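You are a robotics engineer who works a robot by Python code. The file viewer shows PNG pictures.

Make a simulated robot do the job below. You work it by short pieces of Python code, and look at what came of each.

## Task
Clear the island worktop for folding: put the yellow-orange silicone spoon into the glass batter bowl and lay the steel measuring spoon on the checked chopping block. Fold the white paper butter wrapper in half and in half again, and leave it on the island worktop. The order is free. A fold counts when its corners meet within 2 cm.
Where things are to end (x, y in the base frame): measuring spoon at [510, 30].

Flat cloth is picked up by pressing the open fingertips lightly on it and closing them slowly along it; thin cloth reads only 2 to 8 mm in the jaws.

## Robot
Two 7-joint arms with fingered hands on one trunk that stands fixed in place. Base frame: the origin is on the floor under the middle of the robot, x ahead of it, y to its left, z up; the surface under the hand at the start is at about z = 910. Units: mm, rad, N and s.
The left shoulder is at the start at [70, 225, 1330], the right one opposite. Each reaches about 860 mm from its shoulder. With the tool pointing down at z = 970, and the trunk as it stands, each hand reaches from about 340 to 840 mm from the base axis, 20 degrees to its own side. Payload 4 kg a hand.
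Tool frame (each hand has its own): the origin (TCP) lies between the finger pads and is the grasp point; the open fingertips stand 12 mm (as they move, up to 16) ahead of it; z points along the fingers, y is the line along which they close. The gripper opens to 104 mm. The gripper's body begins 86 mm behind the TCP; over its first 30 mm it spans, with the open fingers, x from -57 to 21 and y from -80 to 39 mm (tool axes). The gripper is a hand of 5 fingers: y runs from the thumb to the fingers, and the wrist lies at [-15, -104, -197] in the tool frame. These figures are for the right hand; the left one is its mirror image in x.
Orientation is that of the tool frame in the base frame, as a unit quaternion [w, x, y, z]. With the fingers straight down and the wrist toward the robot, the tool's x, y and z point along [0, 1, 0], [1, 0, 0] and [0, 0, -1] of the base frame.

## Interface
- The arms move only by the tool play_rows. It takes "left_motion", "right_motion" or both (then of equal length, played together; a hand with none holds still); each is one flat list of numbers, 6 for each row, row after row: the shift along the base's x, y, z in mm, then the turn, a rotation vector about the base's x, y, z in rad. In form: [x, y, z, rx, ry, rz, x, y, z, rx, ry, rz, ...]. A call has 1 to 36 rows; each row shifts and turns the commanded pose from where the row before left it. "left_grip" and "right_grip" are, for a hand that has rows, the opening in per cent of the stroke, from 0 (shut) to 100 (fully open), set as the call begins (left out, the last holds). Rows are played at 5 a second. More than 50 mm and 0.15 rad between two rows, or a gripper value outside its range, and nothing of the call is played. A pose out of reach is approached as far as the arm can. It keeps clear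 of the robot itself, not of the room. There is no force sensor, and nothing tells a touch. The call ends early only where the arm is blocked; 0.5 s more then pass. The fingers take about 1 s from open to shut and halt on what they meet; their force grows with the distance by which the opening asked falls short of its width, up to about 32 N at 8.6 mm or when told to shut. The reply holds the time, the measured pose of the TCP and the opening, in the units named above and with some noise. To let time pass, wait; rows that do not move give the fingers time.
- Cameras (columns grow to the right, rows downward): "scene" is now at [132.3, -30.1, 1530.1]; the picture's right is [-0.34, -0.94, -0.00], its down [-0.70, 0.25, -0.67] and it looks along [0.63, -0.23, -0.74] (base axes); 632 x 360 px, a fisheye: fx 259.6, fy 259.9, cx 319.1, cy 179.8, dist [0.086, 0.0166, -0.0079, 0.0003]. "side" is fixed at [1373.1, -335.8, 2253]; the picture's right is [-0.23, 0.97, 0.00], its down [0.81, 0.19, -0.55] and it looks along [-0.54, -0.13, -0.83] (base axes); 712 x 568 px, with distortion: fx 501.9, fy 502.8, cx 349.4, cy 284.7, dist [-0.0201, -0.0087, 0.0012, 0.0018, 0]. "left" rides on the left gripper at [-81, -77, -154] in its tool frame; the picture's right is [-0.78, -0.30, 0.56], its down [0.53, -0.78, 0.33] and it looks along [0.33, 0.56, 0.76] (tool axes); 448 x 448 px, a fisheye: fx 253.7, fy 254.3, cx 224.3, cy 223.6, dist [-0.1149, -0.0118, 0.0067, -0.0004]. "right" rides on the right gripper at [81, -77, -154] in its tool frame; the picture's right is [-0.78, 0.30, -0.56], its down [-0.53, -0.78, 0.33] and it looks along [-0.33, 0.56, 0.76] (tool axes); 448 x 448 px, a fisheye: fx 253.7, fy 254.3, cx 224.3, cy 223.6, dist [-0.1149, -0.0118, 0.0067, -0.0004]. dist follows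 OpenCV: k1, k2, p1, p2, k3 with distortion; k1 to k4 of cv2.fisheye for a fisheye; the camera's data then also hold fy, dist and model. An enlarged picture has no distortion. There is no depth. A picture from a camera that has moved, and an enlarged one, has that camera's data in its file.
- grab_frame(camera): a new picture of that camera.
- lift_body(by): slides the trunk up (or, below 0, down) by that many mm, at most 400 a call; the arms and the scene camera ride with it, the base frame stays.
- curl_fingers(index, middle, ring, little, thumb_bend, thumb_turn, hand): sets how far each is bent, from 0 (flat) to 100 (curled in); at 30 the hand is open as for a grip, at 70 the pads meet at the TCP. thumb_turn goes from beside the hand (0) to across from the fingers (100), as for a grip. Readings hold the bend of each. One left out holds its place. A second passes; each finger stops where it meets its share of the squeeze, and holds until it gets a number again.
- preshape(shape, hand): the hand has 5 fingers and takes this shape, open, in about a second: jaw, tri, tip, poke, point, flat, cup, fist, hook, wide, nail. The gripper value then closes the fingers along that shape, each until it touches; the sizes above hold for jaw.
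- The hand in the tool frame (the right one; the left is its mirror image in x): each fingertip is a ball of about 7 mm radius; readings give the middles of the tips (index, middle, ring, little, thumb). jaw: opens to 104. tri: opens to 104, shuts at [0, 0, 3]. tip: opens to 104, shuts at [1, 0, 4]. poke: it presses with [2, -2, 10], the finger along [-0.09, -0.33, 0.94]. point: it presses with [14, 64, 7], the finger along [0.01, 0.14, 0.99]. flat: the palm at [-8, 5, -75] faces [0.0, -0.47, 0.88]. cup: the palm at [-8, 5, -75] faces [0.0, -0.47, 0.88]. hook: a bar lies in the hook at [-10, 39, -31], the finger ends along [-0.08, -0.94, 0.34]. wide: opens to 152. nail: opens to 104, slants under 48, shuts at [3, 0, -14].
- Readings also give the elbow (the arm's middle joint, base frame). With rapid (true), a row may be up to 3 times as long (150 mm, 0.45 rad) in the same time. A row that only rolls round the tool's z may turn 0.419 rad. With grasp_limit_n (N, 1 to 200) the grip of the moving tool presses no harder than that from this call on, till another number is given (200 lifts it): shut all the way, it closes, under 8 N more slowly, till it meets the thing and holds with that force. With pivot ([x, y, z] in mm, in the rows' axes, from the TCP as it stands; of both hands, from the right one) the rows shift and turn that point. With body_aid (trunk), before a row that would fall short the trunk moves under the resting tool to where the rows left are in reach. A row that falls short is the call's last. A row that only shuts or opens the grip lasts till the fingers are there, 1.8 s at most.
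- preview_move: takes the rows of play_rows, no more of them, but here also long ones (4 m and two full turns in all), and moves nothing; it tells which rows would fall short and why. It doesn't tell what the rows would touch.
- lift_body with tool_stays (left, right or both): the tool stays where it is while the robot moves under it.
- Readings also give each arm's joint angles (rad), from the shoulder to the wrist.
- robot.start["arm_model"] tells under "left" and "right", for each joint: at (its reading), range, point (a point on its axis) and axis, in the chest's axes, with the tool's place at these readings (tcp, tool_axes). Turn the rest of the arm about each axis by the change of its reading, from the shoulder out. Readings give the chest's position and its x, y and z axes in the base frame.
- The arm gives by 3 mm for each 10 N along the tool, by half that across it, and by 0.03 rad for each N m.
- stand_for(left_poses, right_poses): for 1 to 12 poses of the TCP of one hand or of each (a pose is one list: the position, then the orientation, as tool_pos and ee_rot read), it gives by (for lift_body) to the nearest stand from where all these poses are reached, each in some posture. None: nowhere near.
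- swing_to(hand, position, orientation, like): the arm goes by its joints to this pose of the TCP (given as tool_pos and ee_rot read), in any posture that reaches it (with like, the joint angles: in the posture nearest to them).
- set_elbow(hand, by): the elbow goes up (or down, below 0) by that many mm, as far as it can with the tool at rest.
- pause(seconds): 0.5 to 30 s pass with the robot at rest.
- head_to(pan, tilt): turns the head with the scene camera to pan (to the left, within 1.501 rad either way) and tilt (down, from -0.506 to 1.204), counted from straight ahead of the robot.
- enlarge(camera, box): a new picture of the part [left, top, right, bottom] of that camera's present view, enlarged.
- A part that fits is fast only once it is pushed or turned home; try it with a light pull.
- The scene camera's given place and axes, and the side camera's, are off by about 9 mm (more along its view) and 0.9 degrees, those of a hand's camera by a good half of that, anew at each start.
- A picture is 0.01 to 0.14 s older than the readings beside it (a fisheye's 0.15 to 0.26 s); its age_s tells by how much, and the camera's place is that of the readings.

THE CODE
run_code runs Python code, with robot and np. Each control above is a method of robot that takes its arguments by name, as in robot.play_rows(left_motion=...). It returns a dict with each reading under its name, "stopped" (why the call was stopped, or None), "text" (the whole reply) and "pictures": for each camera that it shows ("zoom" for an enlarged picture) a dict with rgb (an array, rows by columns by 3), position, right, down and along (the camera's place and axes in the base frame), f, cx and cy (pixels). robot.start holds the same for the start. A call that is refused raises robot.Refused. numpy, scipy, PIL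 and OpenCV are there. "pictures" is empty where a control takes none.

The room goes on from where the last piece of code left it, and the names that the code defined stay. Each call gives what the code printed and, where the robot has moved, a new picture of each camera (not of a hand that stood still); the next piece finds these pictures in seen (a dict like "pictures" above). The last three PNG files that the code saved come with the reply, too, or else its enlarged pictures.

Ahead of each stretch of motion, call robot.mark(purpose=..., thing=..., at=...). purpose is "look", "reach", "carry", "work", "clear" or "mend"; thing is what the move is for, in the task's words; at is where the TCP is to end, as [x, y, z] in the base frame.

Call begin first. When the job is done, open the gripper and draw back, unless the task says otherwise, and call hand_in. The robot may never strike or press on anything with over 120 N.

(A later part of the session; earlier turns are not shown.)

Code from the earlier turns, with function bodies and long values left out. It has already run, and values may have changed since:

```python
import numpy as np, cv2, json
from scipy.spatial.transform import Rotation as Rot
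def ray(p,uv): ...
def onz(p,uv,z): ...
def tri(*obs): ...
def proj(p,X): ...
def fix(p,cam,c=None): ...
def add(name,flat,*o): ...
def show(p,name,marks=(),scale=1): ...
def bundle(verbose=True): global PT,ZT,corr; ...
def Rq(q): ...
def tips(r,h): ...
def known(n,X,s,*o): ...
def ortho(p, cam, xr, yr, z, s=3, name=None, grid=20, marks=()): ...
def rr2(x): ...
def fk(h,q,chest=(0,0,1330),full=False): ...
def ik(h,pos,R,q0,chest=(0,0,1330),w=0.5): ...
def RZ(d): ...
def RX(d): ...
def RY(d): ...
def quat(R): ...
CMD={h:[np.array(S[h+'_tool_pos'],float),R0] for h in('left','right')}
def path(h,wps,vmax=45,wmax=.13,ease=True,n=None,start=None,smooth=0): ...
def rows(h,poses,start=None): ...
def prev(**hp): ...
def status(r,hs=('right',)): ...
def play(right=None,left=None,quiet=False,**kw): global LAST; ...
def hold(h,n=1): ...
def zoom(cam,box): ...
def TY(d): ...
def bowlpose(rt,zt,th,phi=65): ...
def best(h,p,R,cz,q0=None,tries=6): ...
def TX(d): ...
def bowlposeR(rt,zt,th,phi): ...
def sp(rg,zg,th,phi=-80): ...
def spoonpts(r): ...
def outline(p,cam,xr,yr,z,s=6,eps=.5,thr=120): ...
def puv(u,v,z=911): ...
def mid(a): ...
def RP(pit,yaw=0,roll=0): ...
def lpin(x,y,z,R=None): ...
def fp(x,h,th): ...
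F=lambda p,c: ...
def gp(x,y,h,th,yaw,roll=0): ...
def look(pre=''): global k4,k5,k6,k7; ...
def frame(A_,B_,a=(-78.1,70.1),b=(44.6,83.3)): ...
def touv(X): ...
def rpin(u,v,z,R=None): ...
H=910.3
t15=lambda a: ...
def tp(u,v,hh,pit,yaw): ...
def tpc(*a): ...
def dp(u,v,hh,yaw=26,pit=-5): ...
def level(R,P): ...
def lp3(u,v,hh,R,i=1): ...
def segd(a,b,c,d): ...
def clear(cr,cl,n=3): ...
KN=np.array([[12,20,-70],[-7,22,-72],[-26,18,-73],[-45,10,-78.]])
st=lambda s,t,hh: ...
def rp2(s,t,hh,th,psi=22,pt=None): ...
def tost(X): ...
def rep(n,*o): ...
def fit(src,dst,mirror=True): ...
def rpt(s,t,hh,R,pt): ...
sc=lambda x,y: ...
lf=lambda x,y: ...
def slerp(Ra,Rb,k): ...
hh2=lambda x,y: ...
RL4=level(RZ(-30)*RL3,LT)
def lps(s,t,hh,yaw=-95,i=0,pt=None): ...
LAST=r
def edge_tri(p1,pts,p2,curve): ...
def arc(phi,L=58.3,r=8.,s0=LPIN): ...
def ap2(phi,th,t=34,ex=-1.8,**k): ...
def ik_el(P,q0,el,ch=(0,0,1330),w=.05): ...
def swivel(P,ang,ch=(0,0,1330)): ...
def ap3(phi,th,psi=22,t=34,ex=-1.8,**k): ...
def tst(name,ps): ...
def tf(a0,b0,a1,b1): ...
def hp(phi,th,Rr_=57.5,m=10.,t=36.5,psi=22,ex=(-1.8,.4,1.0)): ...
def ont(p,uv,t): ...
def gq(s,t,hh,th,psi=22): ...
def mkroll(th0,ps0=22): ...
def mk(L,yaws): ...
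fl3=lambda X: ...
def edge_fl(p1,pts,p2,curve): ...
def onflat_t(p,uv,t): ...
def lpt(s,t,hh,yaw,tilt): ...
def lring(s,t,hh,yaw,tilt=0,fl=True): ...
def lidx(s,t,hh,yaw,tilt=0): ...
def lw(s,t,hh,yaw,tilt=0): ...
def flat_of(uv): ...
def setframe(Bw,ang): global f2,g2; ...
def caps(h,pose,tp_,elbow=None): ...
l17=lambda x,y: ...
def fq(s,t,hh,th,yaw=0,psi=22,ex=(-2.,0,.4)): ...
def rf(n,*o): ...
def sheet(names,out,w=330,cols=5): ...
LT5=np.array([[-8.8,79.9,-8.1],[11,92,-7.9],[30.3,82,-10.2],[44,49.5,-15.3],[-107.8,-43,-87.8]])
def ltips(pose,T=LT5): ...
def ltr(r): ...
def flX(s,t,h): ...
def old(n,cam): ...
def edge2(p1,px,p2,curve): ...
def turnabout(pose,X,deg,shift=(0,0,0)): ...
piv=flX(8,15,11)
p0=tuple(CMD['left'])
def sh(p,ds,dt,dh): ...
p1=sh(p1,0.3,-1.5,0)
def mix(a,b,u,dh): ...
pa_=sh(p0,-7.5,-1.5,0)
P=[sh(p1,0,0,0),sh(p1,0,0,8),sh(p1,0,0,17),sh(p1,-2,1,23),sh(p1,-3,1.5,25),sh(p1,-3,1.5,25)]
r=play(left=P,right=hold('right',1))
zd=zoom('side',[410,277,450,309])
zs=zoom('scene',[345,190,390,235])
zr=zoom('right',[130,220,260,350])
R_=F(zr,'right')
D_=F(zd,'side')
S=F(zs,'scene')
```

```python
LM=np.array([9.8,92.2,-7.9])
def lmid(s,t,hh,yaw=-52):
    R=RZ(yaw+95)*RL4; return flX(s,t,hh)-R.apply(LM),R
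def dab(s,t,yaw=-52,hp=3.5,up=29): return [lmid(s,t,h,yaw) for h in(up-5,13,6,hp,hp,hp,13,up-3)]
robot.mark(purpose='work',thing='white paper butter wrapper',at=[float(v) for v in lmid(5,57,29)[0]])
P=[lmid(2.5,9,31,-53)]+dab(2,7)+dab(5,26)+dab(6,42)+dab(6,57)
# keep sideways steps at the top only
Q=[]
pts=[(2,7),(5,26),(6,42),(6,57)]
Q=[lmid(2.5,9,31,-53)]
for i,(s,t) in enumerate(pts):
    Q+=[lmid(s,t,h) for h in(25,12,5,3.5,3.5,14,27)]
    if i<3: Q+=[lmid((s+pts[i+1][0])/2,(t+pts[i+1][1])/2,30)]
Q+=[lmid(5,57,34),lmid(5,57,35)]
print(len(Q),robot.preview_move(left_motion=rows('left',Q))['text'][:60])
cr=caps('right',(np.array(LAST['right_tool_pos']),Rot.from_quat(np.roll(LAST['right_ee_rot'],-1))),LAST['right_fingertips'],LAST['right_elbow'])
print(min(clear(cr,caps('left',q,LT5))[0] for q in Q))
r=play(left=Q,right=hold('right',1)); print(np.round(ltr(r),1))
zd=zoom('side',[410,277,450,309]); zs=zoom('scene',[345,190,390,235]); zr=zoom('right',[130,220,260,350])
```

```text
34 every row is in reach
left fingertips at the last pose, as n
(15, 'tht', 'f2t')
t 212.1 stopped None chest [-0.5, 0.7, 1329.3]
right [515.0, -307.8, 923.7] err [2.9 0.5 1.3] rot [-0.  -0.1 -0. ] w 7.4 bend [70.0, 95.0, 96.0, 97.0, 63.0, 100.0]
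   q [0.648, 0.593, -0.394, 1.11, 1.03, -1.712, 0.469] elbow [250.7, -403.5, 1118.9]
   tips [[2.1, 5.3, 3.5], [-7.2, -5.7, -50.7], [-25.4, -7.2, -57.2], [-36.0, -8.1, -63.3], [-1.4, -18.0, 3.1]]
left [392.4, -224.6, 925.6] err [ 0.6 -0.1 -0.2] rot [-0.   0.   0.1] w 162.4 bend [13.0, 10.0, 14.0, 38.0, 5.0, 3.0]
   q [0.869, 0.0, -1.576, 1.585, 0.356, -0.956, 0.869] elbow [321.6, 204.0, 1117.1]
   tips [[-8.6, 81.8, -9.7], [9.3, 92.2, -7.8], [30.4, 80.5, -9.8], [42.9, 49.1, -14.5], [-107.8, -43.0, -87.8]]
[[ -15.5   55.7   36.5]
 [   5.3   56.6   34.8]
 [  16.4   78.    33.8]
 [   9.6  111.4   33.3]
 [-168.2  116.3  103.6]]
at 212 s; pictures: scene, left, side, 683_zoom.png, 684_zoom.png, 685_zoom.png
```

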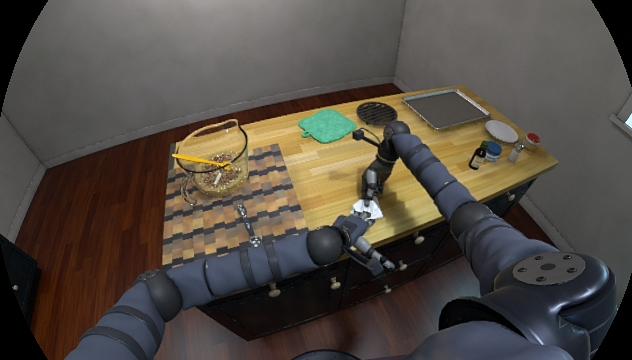

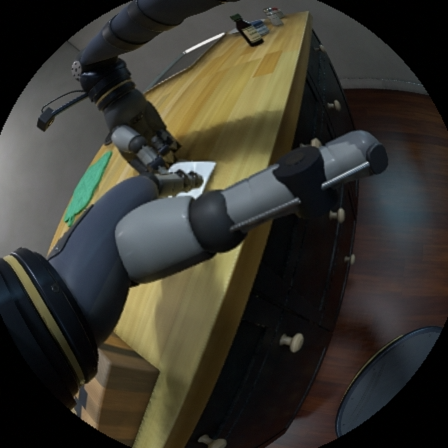

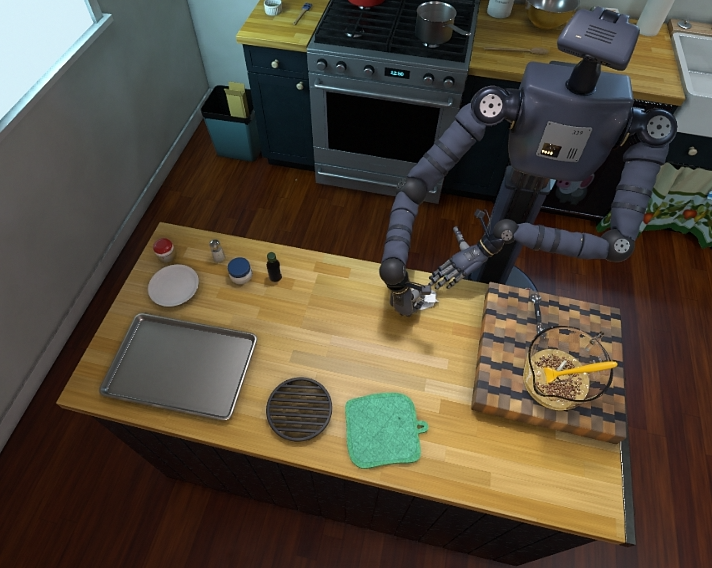

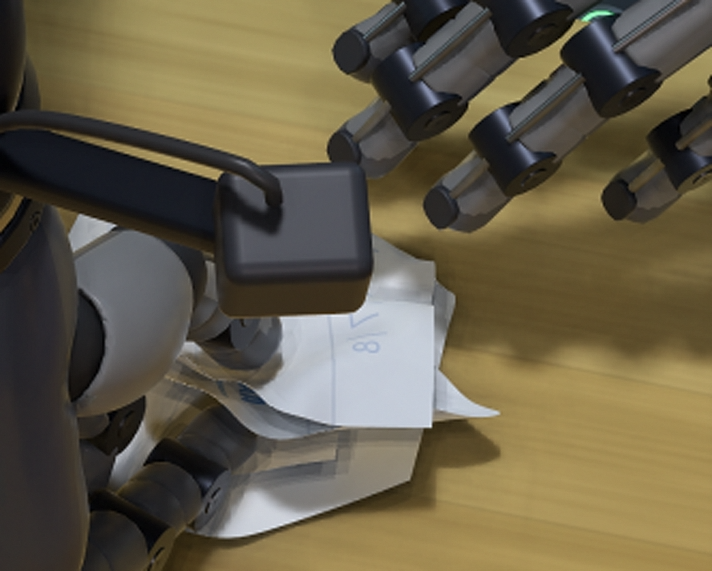

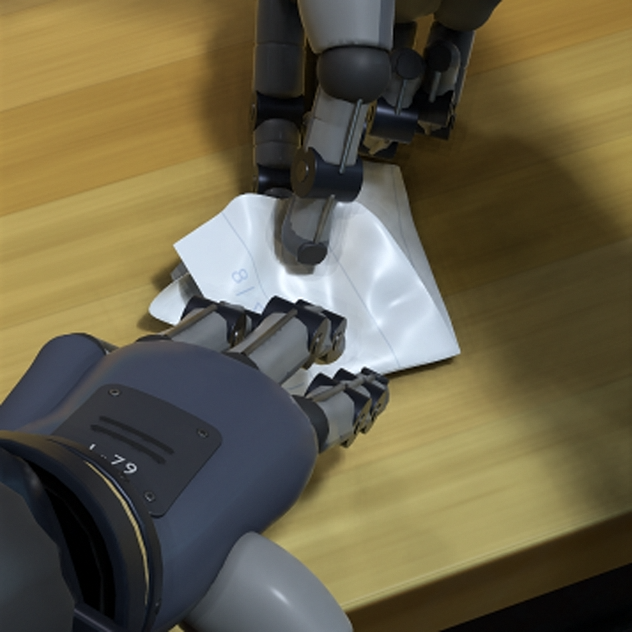

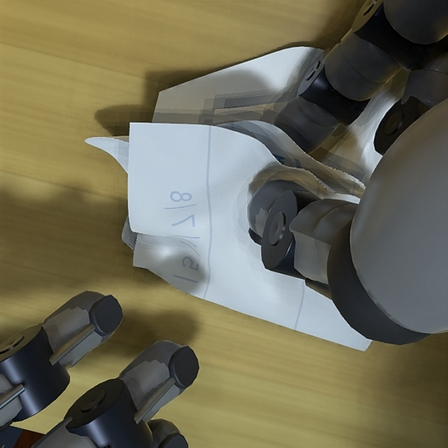

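```python
R_=F(zr,'right'); D_=F(zd,'side'); S=F(zs,'scene')
rf('A',(D_,(431,428)),(R_,(129,122)),(S,(173,244)))
rf('B',(D_,(410,480)),(R_,(159,91)))
rf('tip',(D_,(500,413)),(R_,(83,138)),(S,(149,309)))
rf('round',(D_,(228,540)),(R_,(300,46)))
rf('k1',(D_,(435,262)),(R_,(133,265)))
rf('ridge',(D_,(432,305)),(R_,(132,231)))
rf('8',(D_,(366,346)),(R_,(181,196)),(S,(238,276)))
rf('closed hinge',(R_,(366,350)),(S,(460,353)))
rf('line hinge',(R_,(297,330)),(S,(398,371)))
z1=zoom('side',[422,287,442,303]); z2=zoom('right',[152,262,202,312]); z3=zoom('right',[160,232,220,292]); z4=zoom('scene',[350,203,368,221])
for z_,n in((z1,'a'),(z3,'b'),(z4,'c')): show(z_,n+'.png')
```

```text
A flat [63.2 74.2 21.7] world [78.5 78.1 21.7] [0.5 0.5 0.1]
B flat [62.6 73.2 -0.5] world [78.  77.1 -0.5] [0.1 0.1]
tip flat [50.9 89.1 10.8] world [65.  91.9 10.8] [0.3 0.1 0.2]
round flat [81.9 37.2 -0.8] world [100.3  42.8  -0.8] [0.4 0.4]
k1 flat [ 9.1 75.3  1.1] world [24.5 74.7  1.1] [0.6 0.6]
ridge flat [23.9 74.8  7. ] world [39.3 75.4  7. ] [0.4 0.4]
8 flat [44.5 60.4 19.7] world [61.1 62.8 19.7] [0.3 0.8 0.6]
closed hinge flat [-2.2  5.4  5.7] world [19.1  4.1  5.7] [0.7 0.7]
line hinge flat [ 0.3 26.2  5.3] world [19.9 25.   5.3] [1.2 1.2]
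at 212 s; pictures: a.png, b.png, c.png
```

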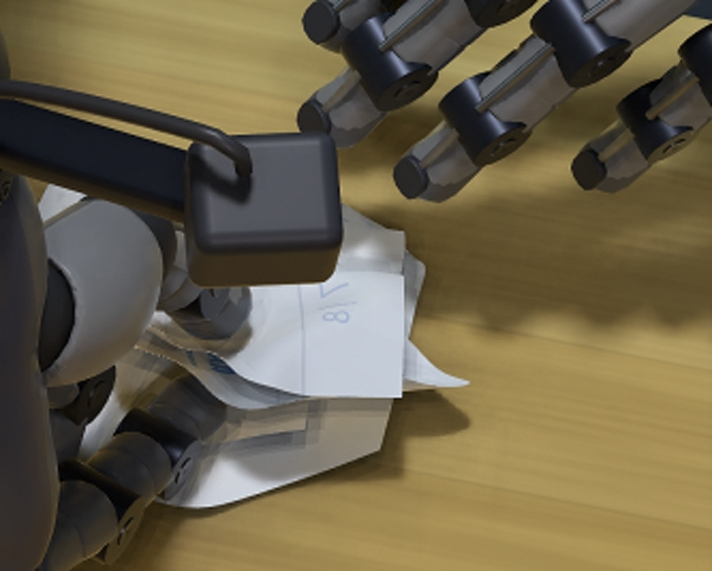

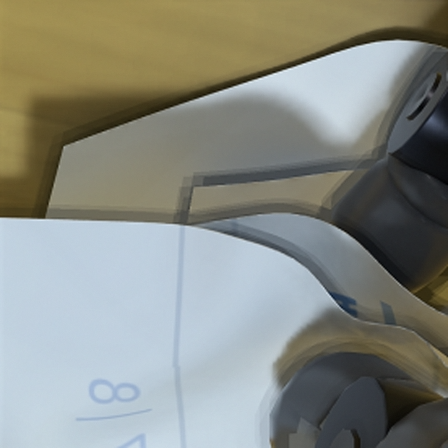

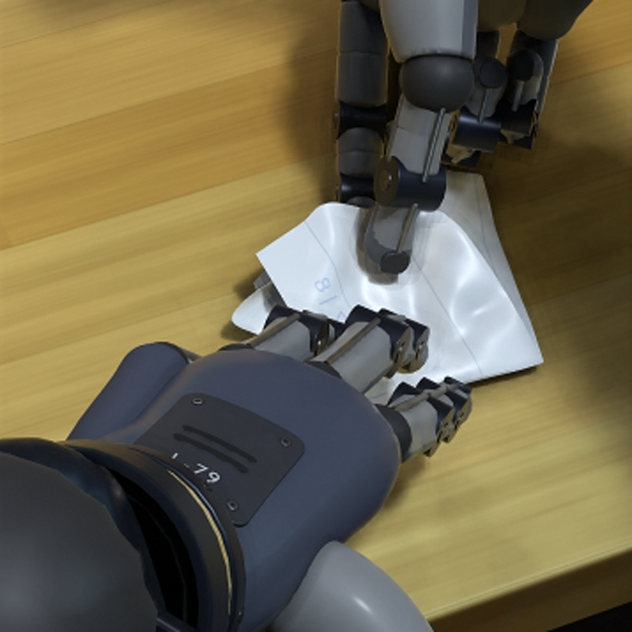

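```python
rf('C',(D_,(336,461)),(F(z3,'right'),(194,185)))
goal=lidx(72,82,52,-90)
P=path('left',[lmid(15,66,44,-57),lidx(30,82,52,-72),goal],vmax=22,wmax=.1,smooth=.6)
print(len(P),robot.preview_move(left_motion=rows('left',P))['text'][:60], min(clear(cr,caps('left',q,LT5))[0] for q in P))
robot.mark(purpose='reach',thing='white paper butter wrapper',at=[float(v) for v in goal[0]])
r=play(left=P+[P[-1]]); print(np.round(ltr(r),1))
zs=zoom('scene',[350,197,385,228]); zl=zoom('left',[150,110,270,230]); zd=zoom('side',[410,277,450,309])
```

```text
C flat [59.8 57.8 -1.5] world [76.5 61.5 -1.5] [0.4 0.4]
9 every row is in reach
left fingertips at the last pose, as n (27, 'tht', 'f1t')
t 214.4 stopped None chest [-0.5, 0.6, 1329.4]
left [527.8, -181.1, 941.5] err [-0.6 -0.8 -1.5] rot [-0.3 -0.1  0. ] w 162.4 bend [13.0, 10.0, 14.0, 38.0, 5.0, 3.0]
   q [1.122, -0.052, -1.478, 0.888, 1.796, -0.827, -0.897] elbow [366.8, 187.8, 1191.1]
   tips [[-8.6, 81.8, -9.7], [11.1, 91.8, -8.2], [30.4, 80.5, -9.8], [42.9, 49.1, -14.5], [-107.8, -43.0, -87.8]]
[[ 71.5  79.7  52.8]
 [ 90.2  67.9  51.4]
 [110.4  77.7  50.1]
 [125.6 108.2  49.5]
 [-11.6 221.9 119.1]]
at 214 s; pictures: scene, left, side, 693_zoom.png, 694_zoom.png, 695_zoom.png
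```

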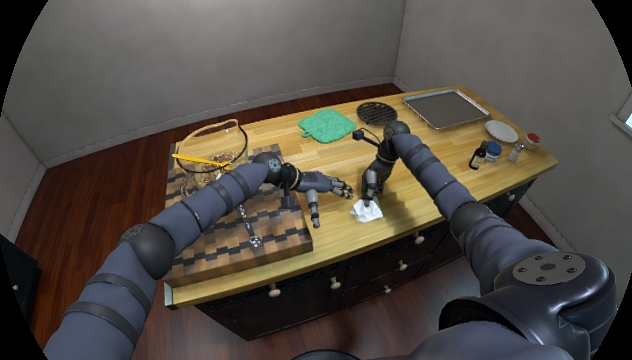

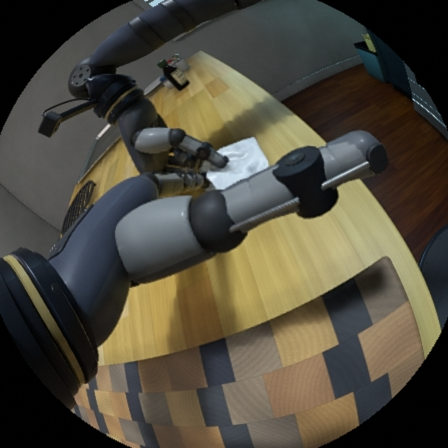

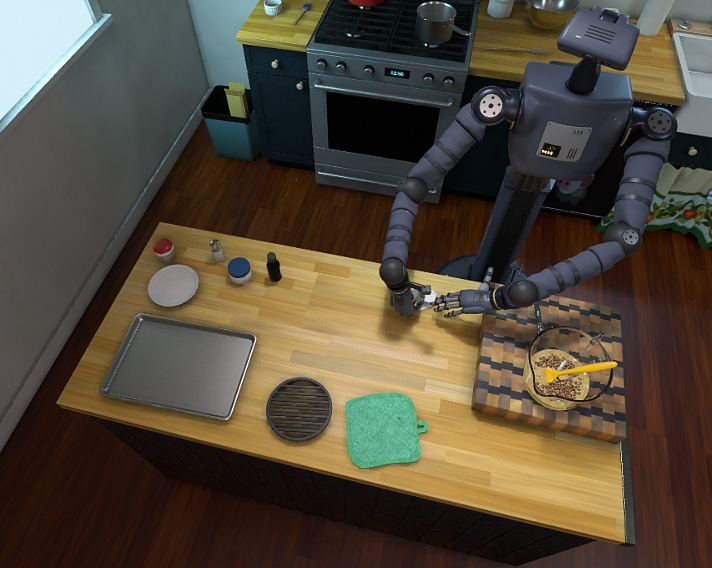

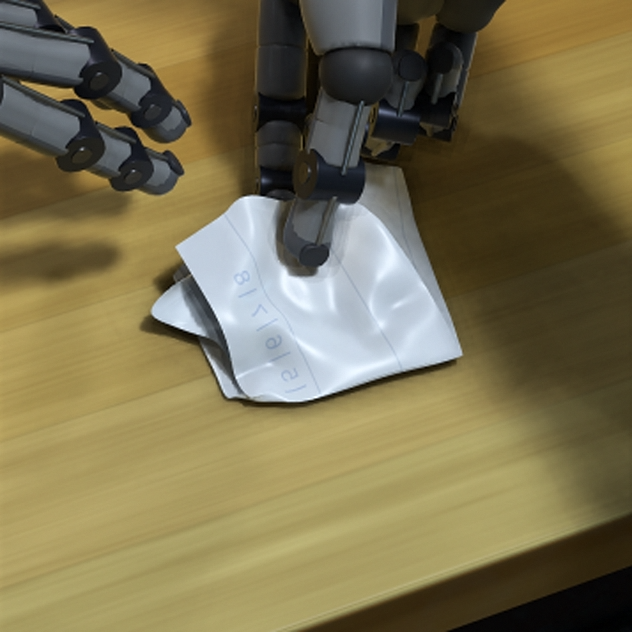

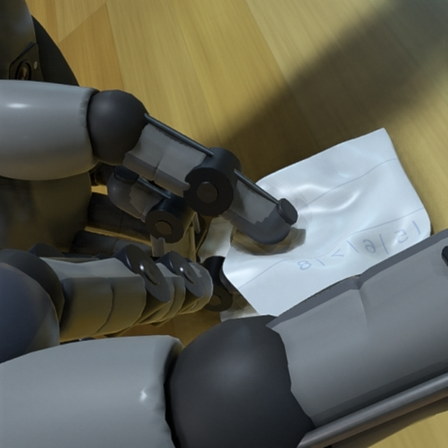

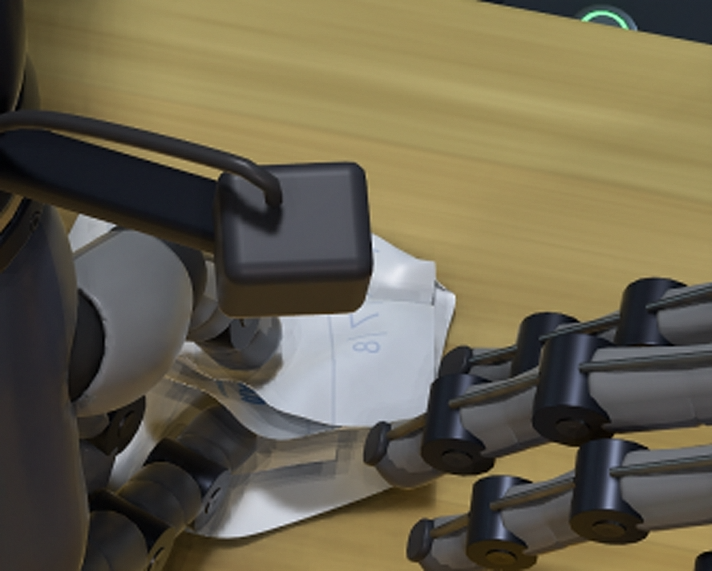

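```python
robot.mark(purpose='clear',thing='white paper butter wrapper',at=[float(v) for v in CMD['right'][0]])
r=robot.curl_fingers(hand='right',thumb_bend=35); LAST=r
print(r['right_bend'],r['right_fingertips'])
zs=zoom('scene',[350,197,385,228]); zl=zoom('left',[190,120,280,210]); zd=zoom('side',[410,277,450,309]); zr=zoom('right',[130,220,260,350])
show(zs,'a.png'); show(zl,'b.png'); show(zr,'c.png')
```

```text
[70.0, 95.0, 96.0, 97.0, 53.0, 100.0] [[2.1, 5.3, 3.5], [-7.2, -5.7, -50.7], [-25.4, -7.2, -57.2], [-36.0, -8.1, -63.3], [-3.8, -33.5, 3.6]]
at 216 s; pictures: scene, right, side, a.png, b.png, c.png
```

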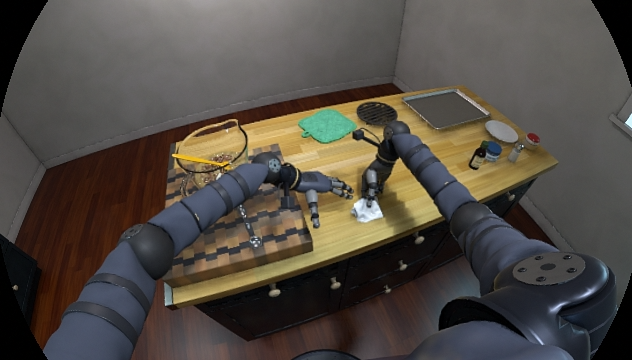

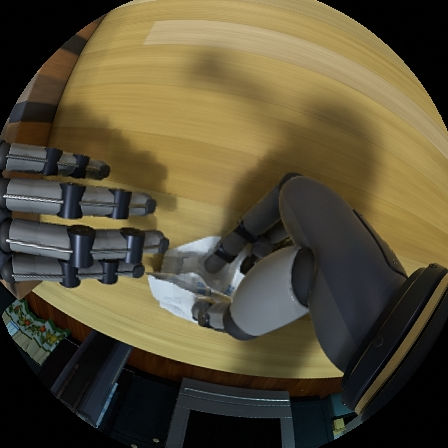

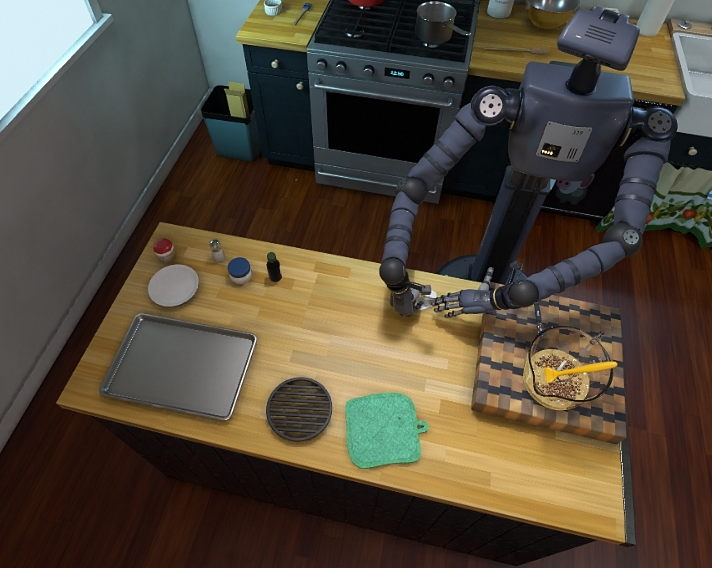

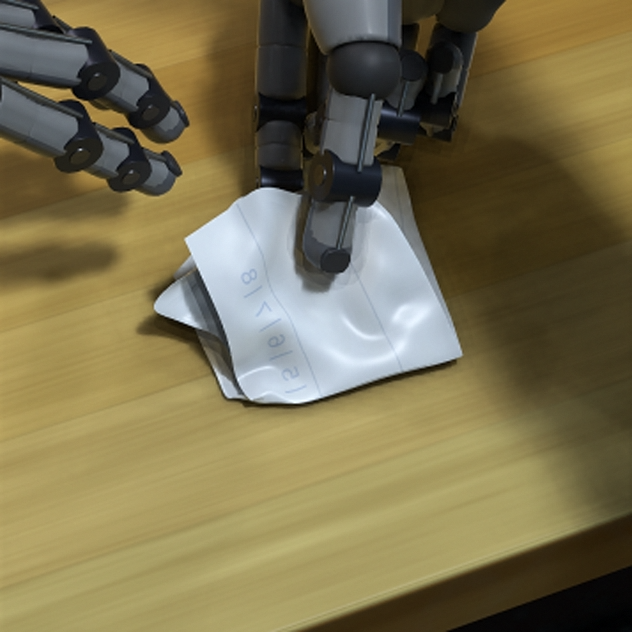

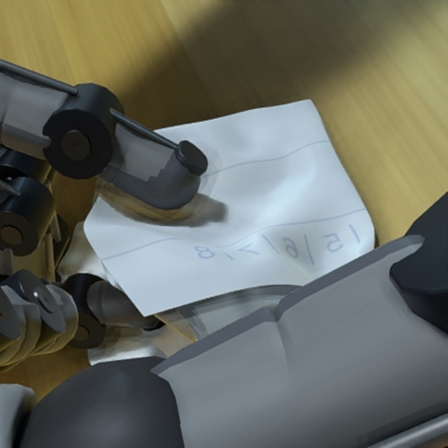

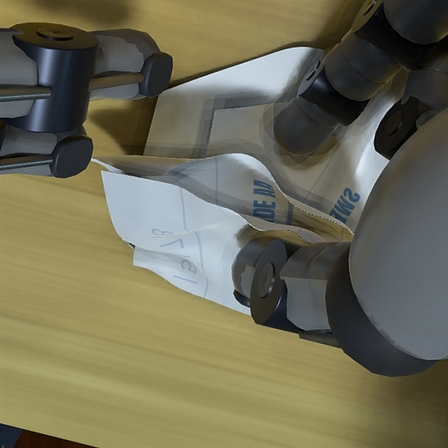

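```python
zs=zoom('scene',[350,197,385,228]); zl=zoom('left',[190,120,280,210]); zd=zoom('side',[410,277,450,309]); zr=zoom('right',[130,220,260,350])
show(zs,'a.png'); show(zl,'b.png'); show(zr,'c.png')
g=robot.grab_frame(camera='right'); print(g['text'][:900])
```

```text
taken
at 216 s; pictures: a.png, b.png, c.png
```

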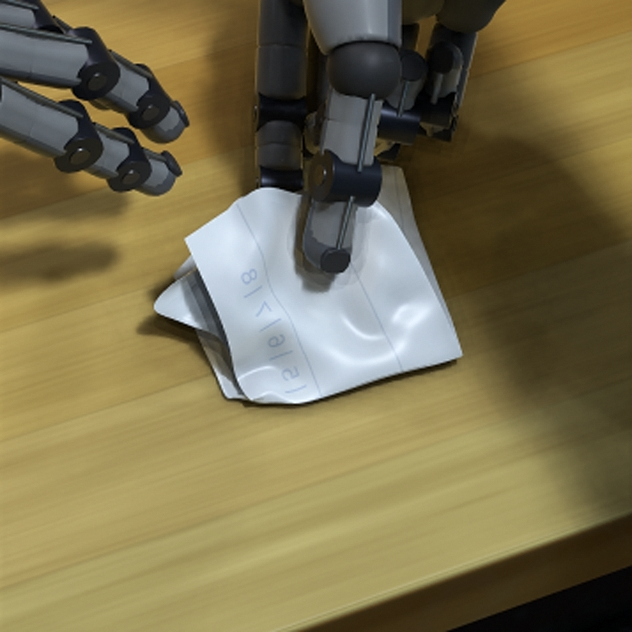

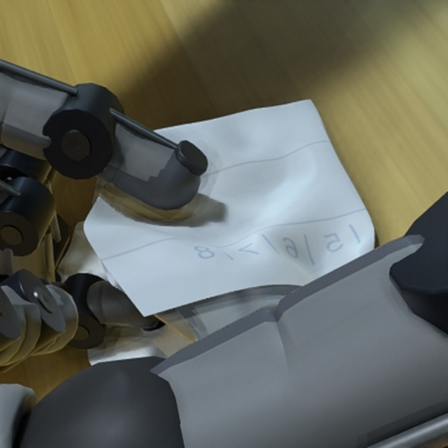

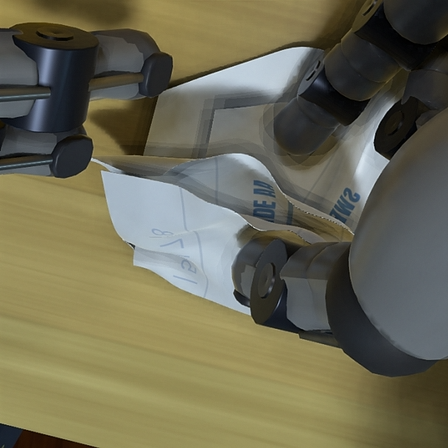

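```python
R_=F(zr,'right'); L_=F(zl,'left'); S=F(zs,'scene')
rf('A',(L_,(145,317)),(R_,(101,171)),(S,(185,238)))
rf('tip',(R_,(90,158)),(S,(153,307)))
rf('8',(L_,(204,252)),(R_,(160,237)),(S,(249,275)))
r=robot.pause(seconds=1.5); LAST=r; print(r['right_bend'],r['right_fingertips'])
zs=zoom('scene',[350,197,385,228]); zl=zoom('left',[190,120,280,210]); zd=zoom('side',[410,277,450,309]); zr=zoom('right',[130,220,260,350])
show(zs,'a.png'); show(zl,'b.png'); show(zr,'c.png')
```

```text
A flat [56.7 75.6 35.2] world [72.  79.  35.2] [0.9 0.7 0.4]
tip flat [48.5 87.3 14.4] world [62.8 89.9 14.4] [2.1 2.1]
8 flat [39.3 62.  29.5] world [55.7 64.  29.5] [1.3 1.2 0.4]
[70.0, 95.0, 96.0, 97.0, 36.0, 100.0] [[2.1, 5.3, 3.5], [-7.2, -5.7, -50.7], [-25.4, -7.2, -57.2], [-36.0, -8.1, -63.3], [-4.7, -48.1, 3.4]]
at 217 s; pictures: scene, right, side, a.png, b.png, c.png
```

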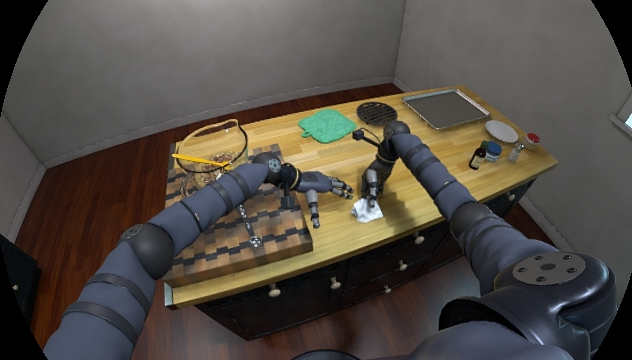

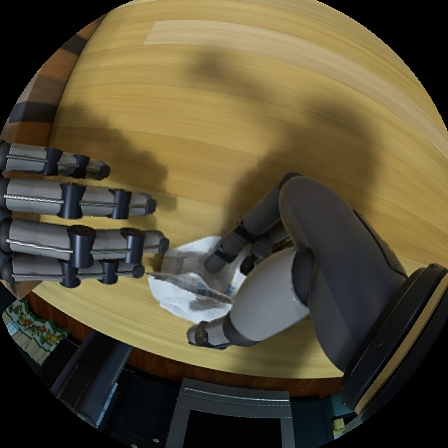

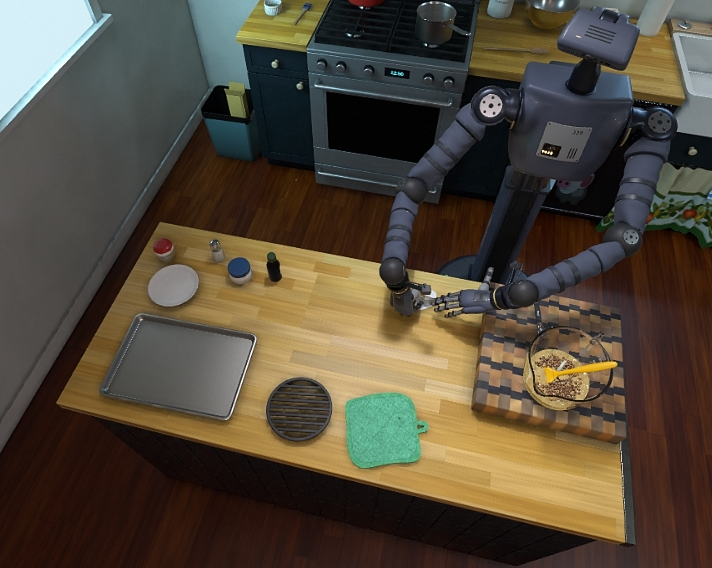

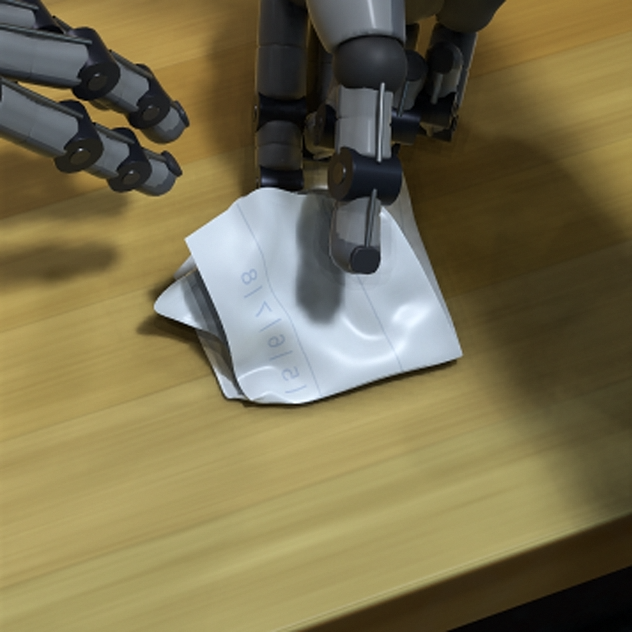

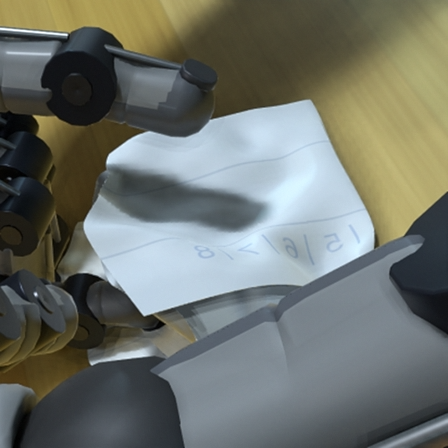

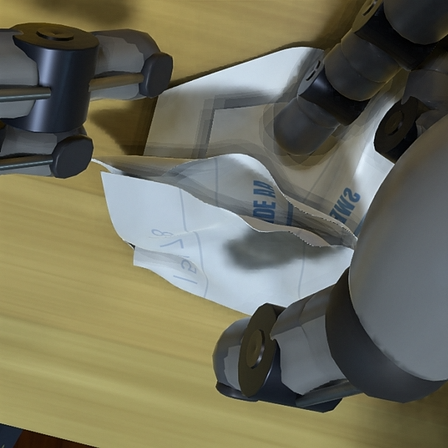

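```python
s2=zoom('scene',[353,200,377,224]); l2=zoom('left',[200,130,275,205]); r2=zoom('right',[145,245,235,335])
show(s2,'a.png',scale=1.5); show(l2,'b.png',scale=2); show(r2,'c.png',scale=2)
print(s2['f'],l2['f'],r2['f'])
```

```text
2357.7 1367.9 1056.0
at 217 s; pictures: a.png, b.png, c.png
```

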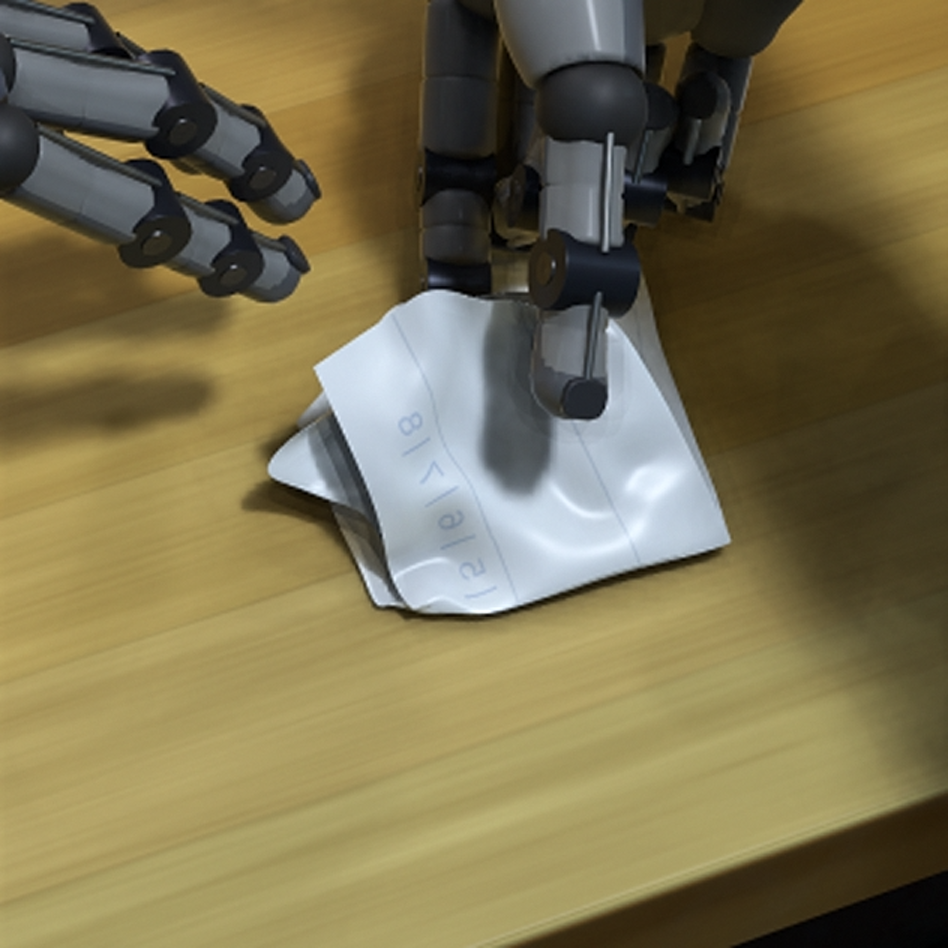

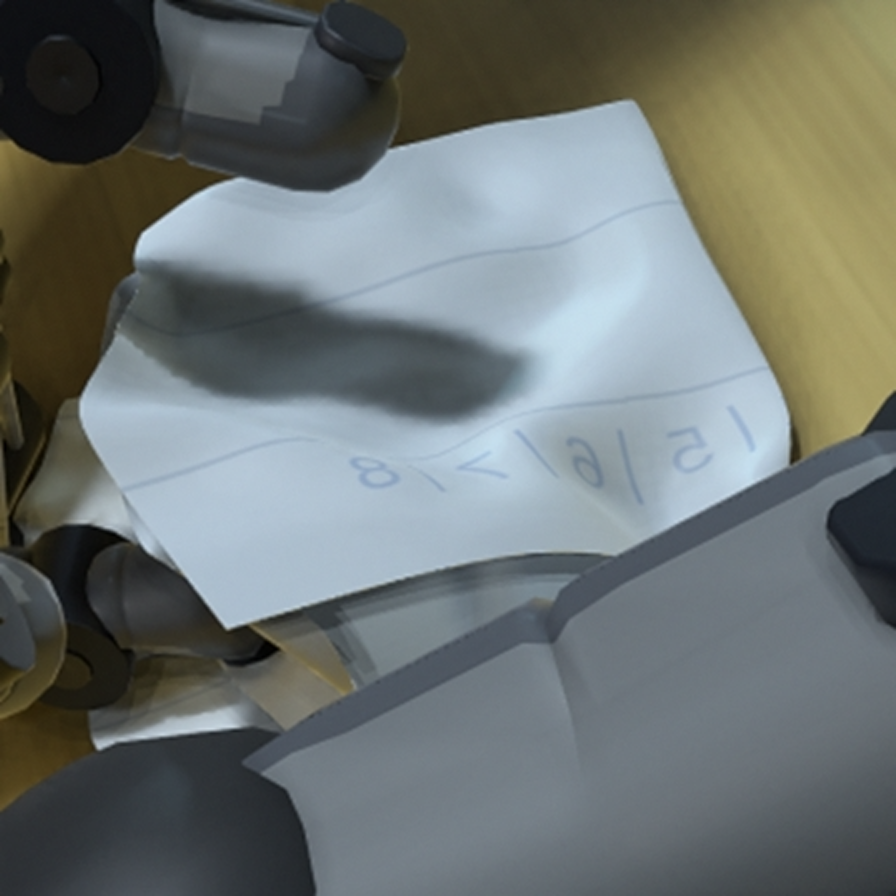

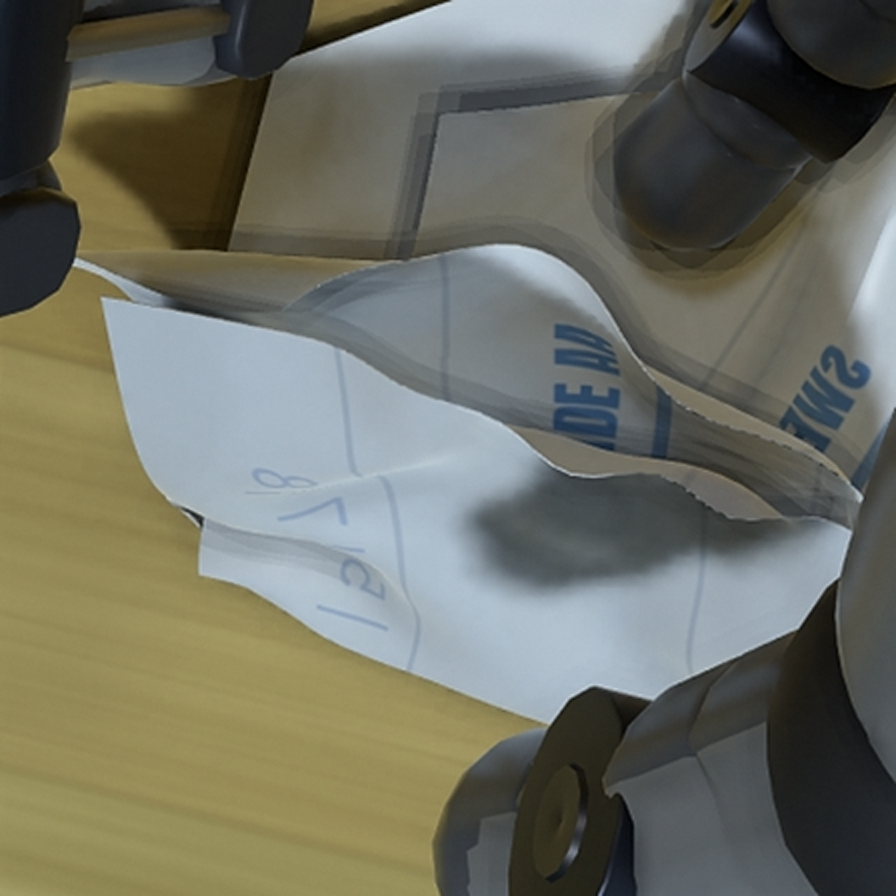

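```python
S2=F(s2,'scene'); L2=F(l2,'left'); R2=F(r2,'right')
sc=lambda x,y:(S2,(x/1.5,y/1.5)); lc=lambda x,y:(L2,(x/2,y/2)); rc=lambda x,y:(R2,(x/2,y/2))
for n,a,b in [('A',(314,369),(227,629)),('line front',(391,312),(122,488)),('8',(411,422),(378,472)),('87',(417,448),(425,473)),('7',(430,471),(480,470)),('76',(441,496),(535,452)),('6',(451,521),(585,462)),('65',(457,548),(632,466)),('5',(472,570),(692,452)),('54',(481,593),(740,429)),('line hinge',(519,604),(768,367)),('line2 hinge',(640,565),(681,204)),('closed',(731,543),(633,100))]:
    rf(n,sc(*a),lc(*b))
def efl(px,curve): 
    cv_=np.array(curve,float)/1.5; cv_=np.concatenate([np.linspace(cv_[i],cv_[i+1],15) for i in range(len(cv_)-1)])
    o=[tri(lc(*px),(S2,tuple(q))) for q in cv_]; i=int(np.argmin([e[1][0] for e in o])); print(px,np.round(fl3(o[i][0]),1),o[i][1])
print('open edge')
for px in [(330,598),(430,571),(520,553),(610,555)]: efl(px,[(314,369),(345,437),(378,510),(386,555),(392,582),(408,606)])
print('line2')
for px in [(180,333),(300,308),(430,263),(550,245),(620,215)]: efl(px,[(530,330),(575,425),(598,475),(612,510),(640,565)])
print('line1')
for px in [(300,438),(440,457),(520,415),(640,395)]: efl(px,[(391,312),(425,370),(445,440),(470,480),(492,535),(519,604)])
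rf('inner line front',rc(443,251),lc(160,552))
rf('C',rc(440,113),lc(222,668))
```

```text
A flat [56.9 75.5 34.5] world [72.2 78.9 34.5] [0.9 0.9]
line front flat [59.  56.4 40.3] world [75.9 60.  40.3] [0.4 0.4]
8 flat [39.9 61.3 27.9] world [56.4 63.3 27.9] [0.3 0.3]
87 flat [36.3 61.6 24.3] world [52.8 63.3 24.3] [0.8 0.8]
7 flat [32.5 60.1 19.8] world [49.1 61.5 19.8] [0.6 0.6]
76 flat [27.4 60.1 17.5] world [44.  61.1 17.5] [0.7 0.7]
6 flat [24.2 58.9 11.8] world [41.  59.6 11.8] [0.8 0.8]
65 flat [20.6 58.9  7.6] world [37.4 59.3  7.6] [1.2 1.2]
5 flat [15.7 57.9  4.2] world [32.6 57.9  4.2] [0.6 0.6]
54 flat [10.7 58.5  3.3] world [27.5 58.1  3.3] [0.8 0.8]
line hinge flat [ 5.1 52.7  2.7] world [22.5 51.8  2.7] [0.6 0.6]
line2 hinge flat [ 1.9 25.5  4.5] world [21.5 24.5  4.5] [0.5 0.5]
closed flat [-1.3  4.9  4.1] world [20.1  3.7  4.1] [0.6 0.6]
open edge
(330, 598) [48.9 76.1 31.5] [0.1, 0.1]
(430, 571) [40.8 76.  27.4] [0.2, 0.2]
(520, 553) [33.6 75.1 21.8] [0.1, 0.1]
(610, 555) [27.6 74.5 14.9] [0.0, 0.0]
line2
(180, 333) [49.2 27.  30.4] [0.8, 0.8]
(300, 308) [39.  26.8 24.5] [0.0, 0.0]
(430, 263) [26.2 27.4 19.7] [0.2, 0.2]
(550, 245) [15.4 26.5 11.7] [0.1, 0.1]
(620, 215) [ 7.9 26.9  9.5] [0.1, 0.1]
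line1
(300, 438) [44.2 54.9 31.7] [0.2, 0.2]
(440, 457) [35.4 53.3 19.1] [0.1, 0.1]
(520, 415) [27.  52.9 17. ] [0.1, 0.1]
(640, 395) [16.8 52.8  9.9] [0.2, 0.2]
inner line front flat [61.6 50.9 28.8] world [78.9 54.8 28.8] [0.3 0.3]
C flat [65.7 54.3 14.9] world [82.7 58.5 14.9] [1.1 1.1]
at 217 s; pictures: none, as the robot has not moved
```

```python
print(KN, RL4.as_matrix().round(3))
pr=tuple(CMD['right'])
def shw(p,ds,dt,dh): d=flX(ds,dt,0)-flX(0,0,0); return p[0]+d+[0,0,dh],p[1]
WR=[shw(pr,1,0,5),shw(pr,8,-3,11),shw(pr,24,-10,22),shw(pr,48,-20,42),shw(pr,60,-26,55)]
PR=path('right',WR,vmax=16,smooth=.4); tst('right out',PR)
# left flat pose: palm normal down, fingers along yaw
def RLflat(yaw,tilt=3,roll=0):
    n=np.array([0,-.47,.88]); n/=np.linalg.norm(n); f=np.array([0,n[2],-n[1]]); x=np.cross(f,n)
    T=np.stack([f,x,n],1)            # tool-frame triad
    W=np.stack([[1,0,0],np.cross([1,0,0],[0,0,-1]),[0,0,-1]],1).astype(float)
    return RZ(yaw)*RY(tilt)*Rot.from_rotvec([np.radians(roll),0,0])*Rot.from_matrix(W@T.T)
for yaw in(-20,-30,-40,-50):
    R=RLflat(yaw); p=flX(45,30,8)-R.apply([11,105,-20])
    print(yaw,np.round(p),np.round((R*CMD['left'][1].inv()).as_rotvec(),2),robot.preview_move(left_motion=rows('left',path('left',[(p+[0,0,40],R),(p,R)])))['text'].split('\n')[0][:200])
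    print('  wrist',np.round(p+R.apply([15,-104,-197])),'cam',np.round(p+R.apply([-81,-77,-154])),'thenar',np.round(p+R.apply([-12,-35,-105])),'thumb',np.round(p+R.apply([-108,-43,-88])))
```

```text
[[ 12.  20. -70.]
 [ -7.  22. -72.]
 [-26.  18. -73.]
 [-45.  10. -78.]] [[ 1.  -0.1 -0.1]
 [-0.1 -1.  -0.1]
 [-0.1  0.1 -1. ]]
right out 7 every row is in reach
-20 [ 413. -293.  856.] [-0.2 -0.2  1.2] left hand would fall short: row 9, 10, 11 (row 9: the arm would meet the robot's body; short by 12.0 mm and 0.087 rad; no clear posture reaches the last pose from here; it does with the tool turned by
  wrist [ 251. -218.  990.] cam [ 258. -323.  962.] thenar [ 337. -278.  936.] thumb [ 304. -369.  917.]
-30 [ 418. -279.  856.] [-0.2 -0.2  1.1] left hand would fall short: row 9 (row 9: the arm would meet the robot's body; short by 9.0 mm and 0.07 rad; the last pose is in reach with the trunk moved by -100.0 mm; with body_aid the robot looks 
  wrist [ 271. -177.  990.] cam [ 260. -281.  962.] thenar [ 346. -251.  936.] thumb [ 298. -334.  917.]
-40 [ 425. -265.  856.] [-0.2 -0.2  0.9] every row is in reach
  wrist [ 298. -139.  990.] cam [ 269. -240.  962.] thenar [ 359. -225.  936.] thumb [ 297. -299.  917.]
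-50 [ 434. -253.  856.] [-0.3 -0.2  0.7] every row is in reach
  wrist [ 331. -107.  990.] cam [ 285. -202.  962.] thenar [ 376. -202.  936.] thumb [ 302. -264.  917.]
at 217 s; pictures: scene, side
```

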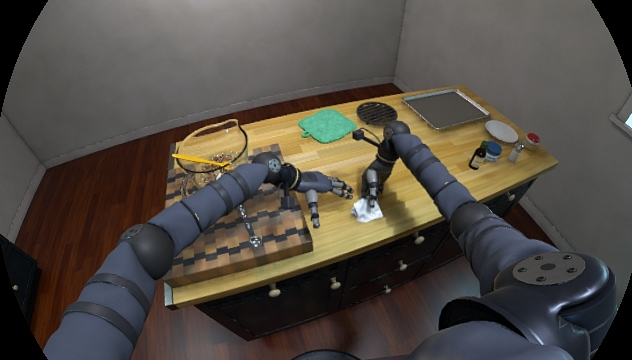

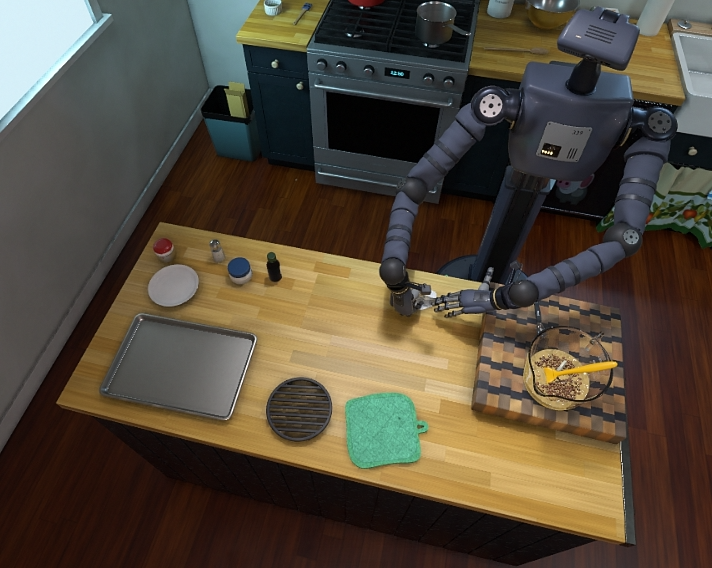

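```python
robot.mark(purpose='clear',thing='white paper butter wrapper',at=[float(v) for v in PR[-1][0]])
r=play(right=PR+[PR[-1]],grasp_limit_n=200)
zs=zoom('scene',[350,197,385,228]); zl=zoom('left',[175,120,275,220]); zd=zoom('side',[410,277,450,309])
Rc=seen['right'] if False else None
g=robot.grab_frame(camera='right')['pictures']['right']; print(proj(F(g,'right'),flX(45,45,15)))
show(zs,'a.png'); show(zl,'b.png',scale=1.5); show(zd,'c.png')
```

```text
t 219.2 stopped None chest [-0.1, 0.2, 1329.4]
right [576.6, -329.0, 975.6] err [ 2.6  0.2 -1.8] rot [0.2 0.1 0.2] w 44.1 bend [70.0, 95.0, 96.0, 97.0, 36.0, 100.0]
   q [0.953, 0.515, -0.45, 0.744, 0.976, -1.751, 0.33] elbow [320.3, -380.4, 1176.4]
   tips [[2.1, 5.3, 3.5], [-9.2, -6.2, -50.6], [-25.4, -7.2, -57.2], [-36.0, -8.1, -63.3], [-6.4, -52.8, 2.4]]
[[174.9 305.8]]
at 219 s; pictures: scene, right, side, a.png, b.png, c.png
```

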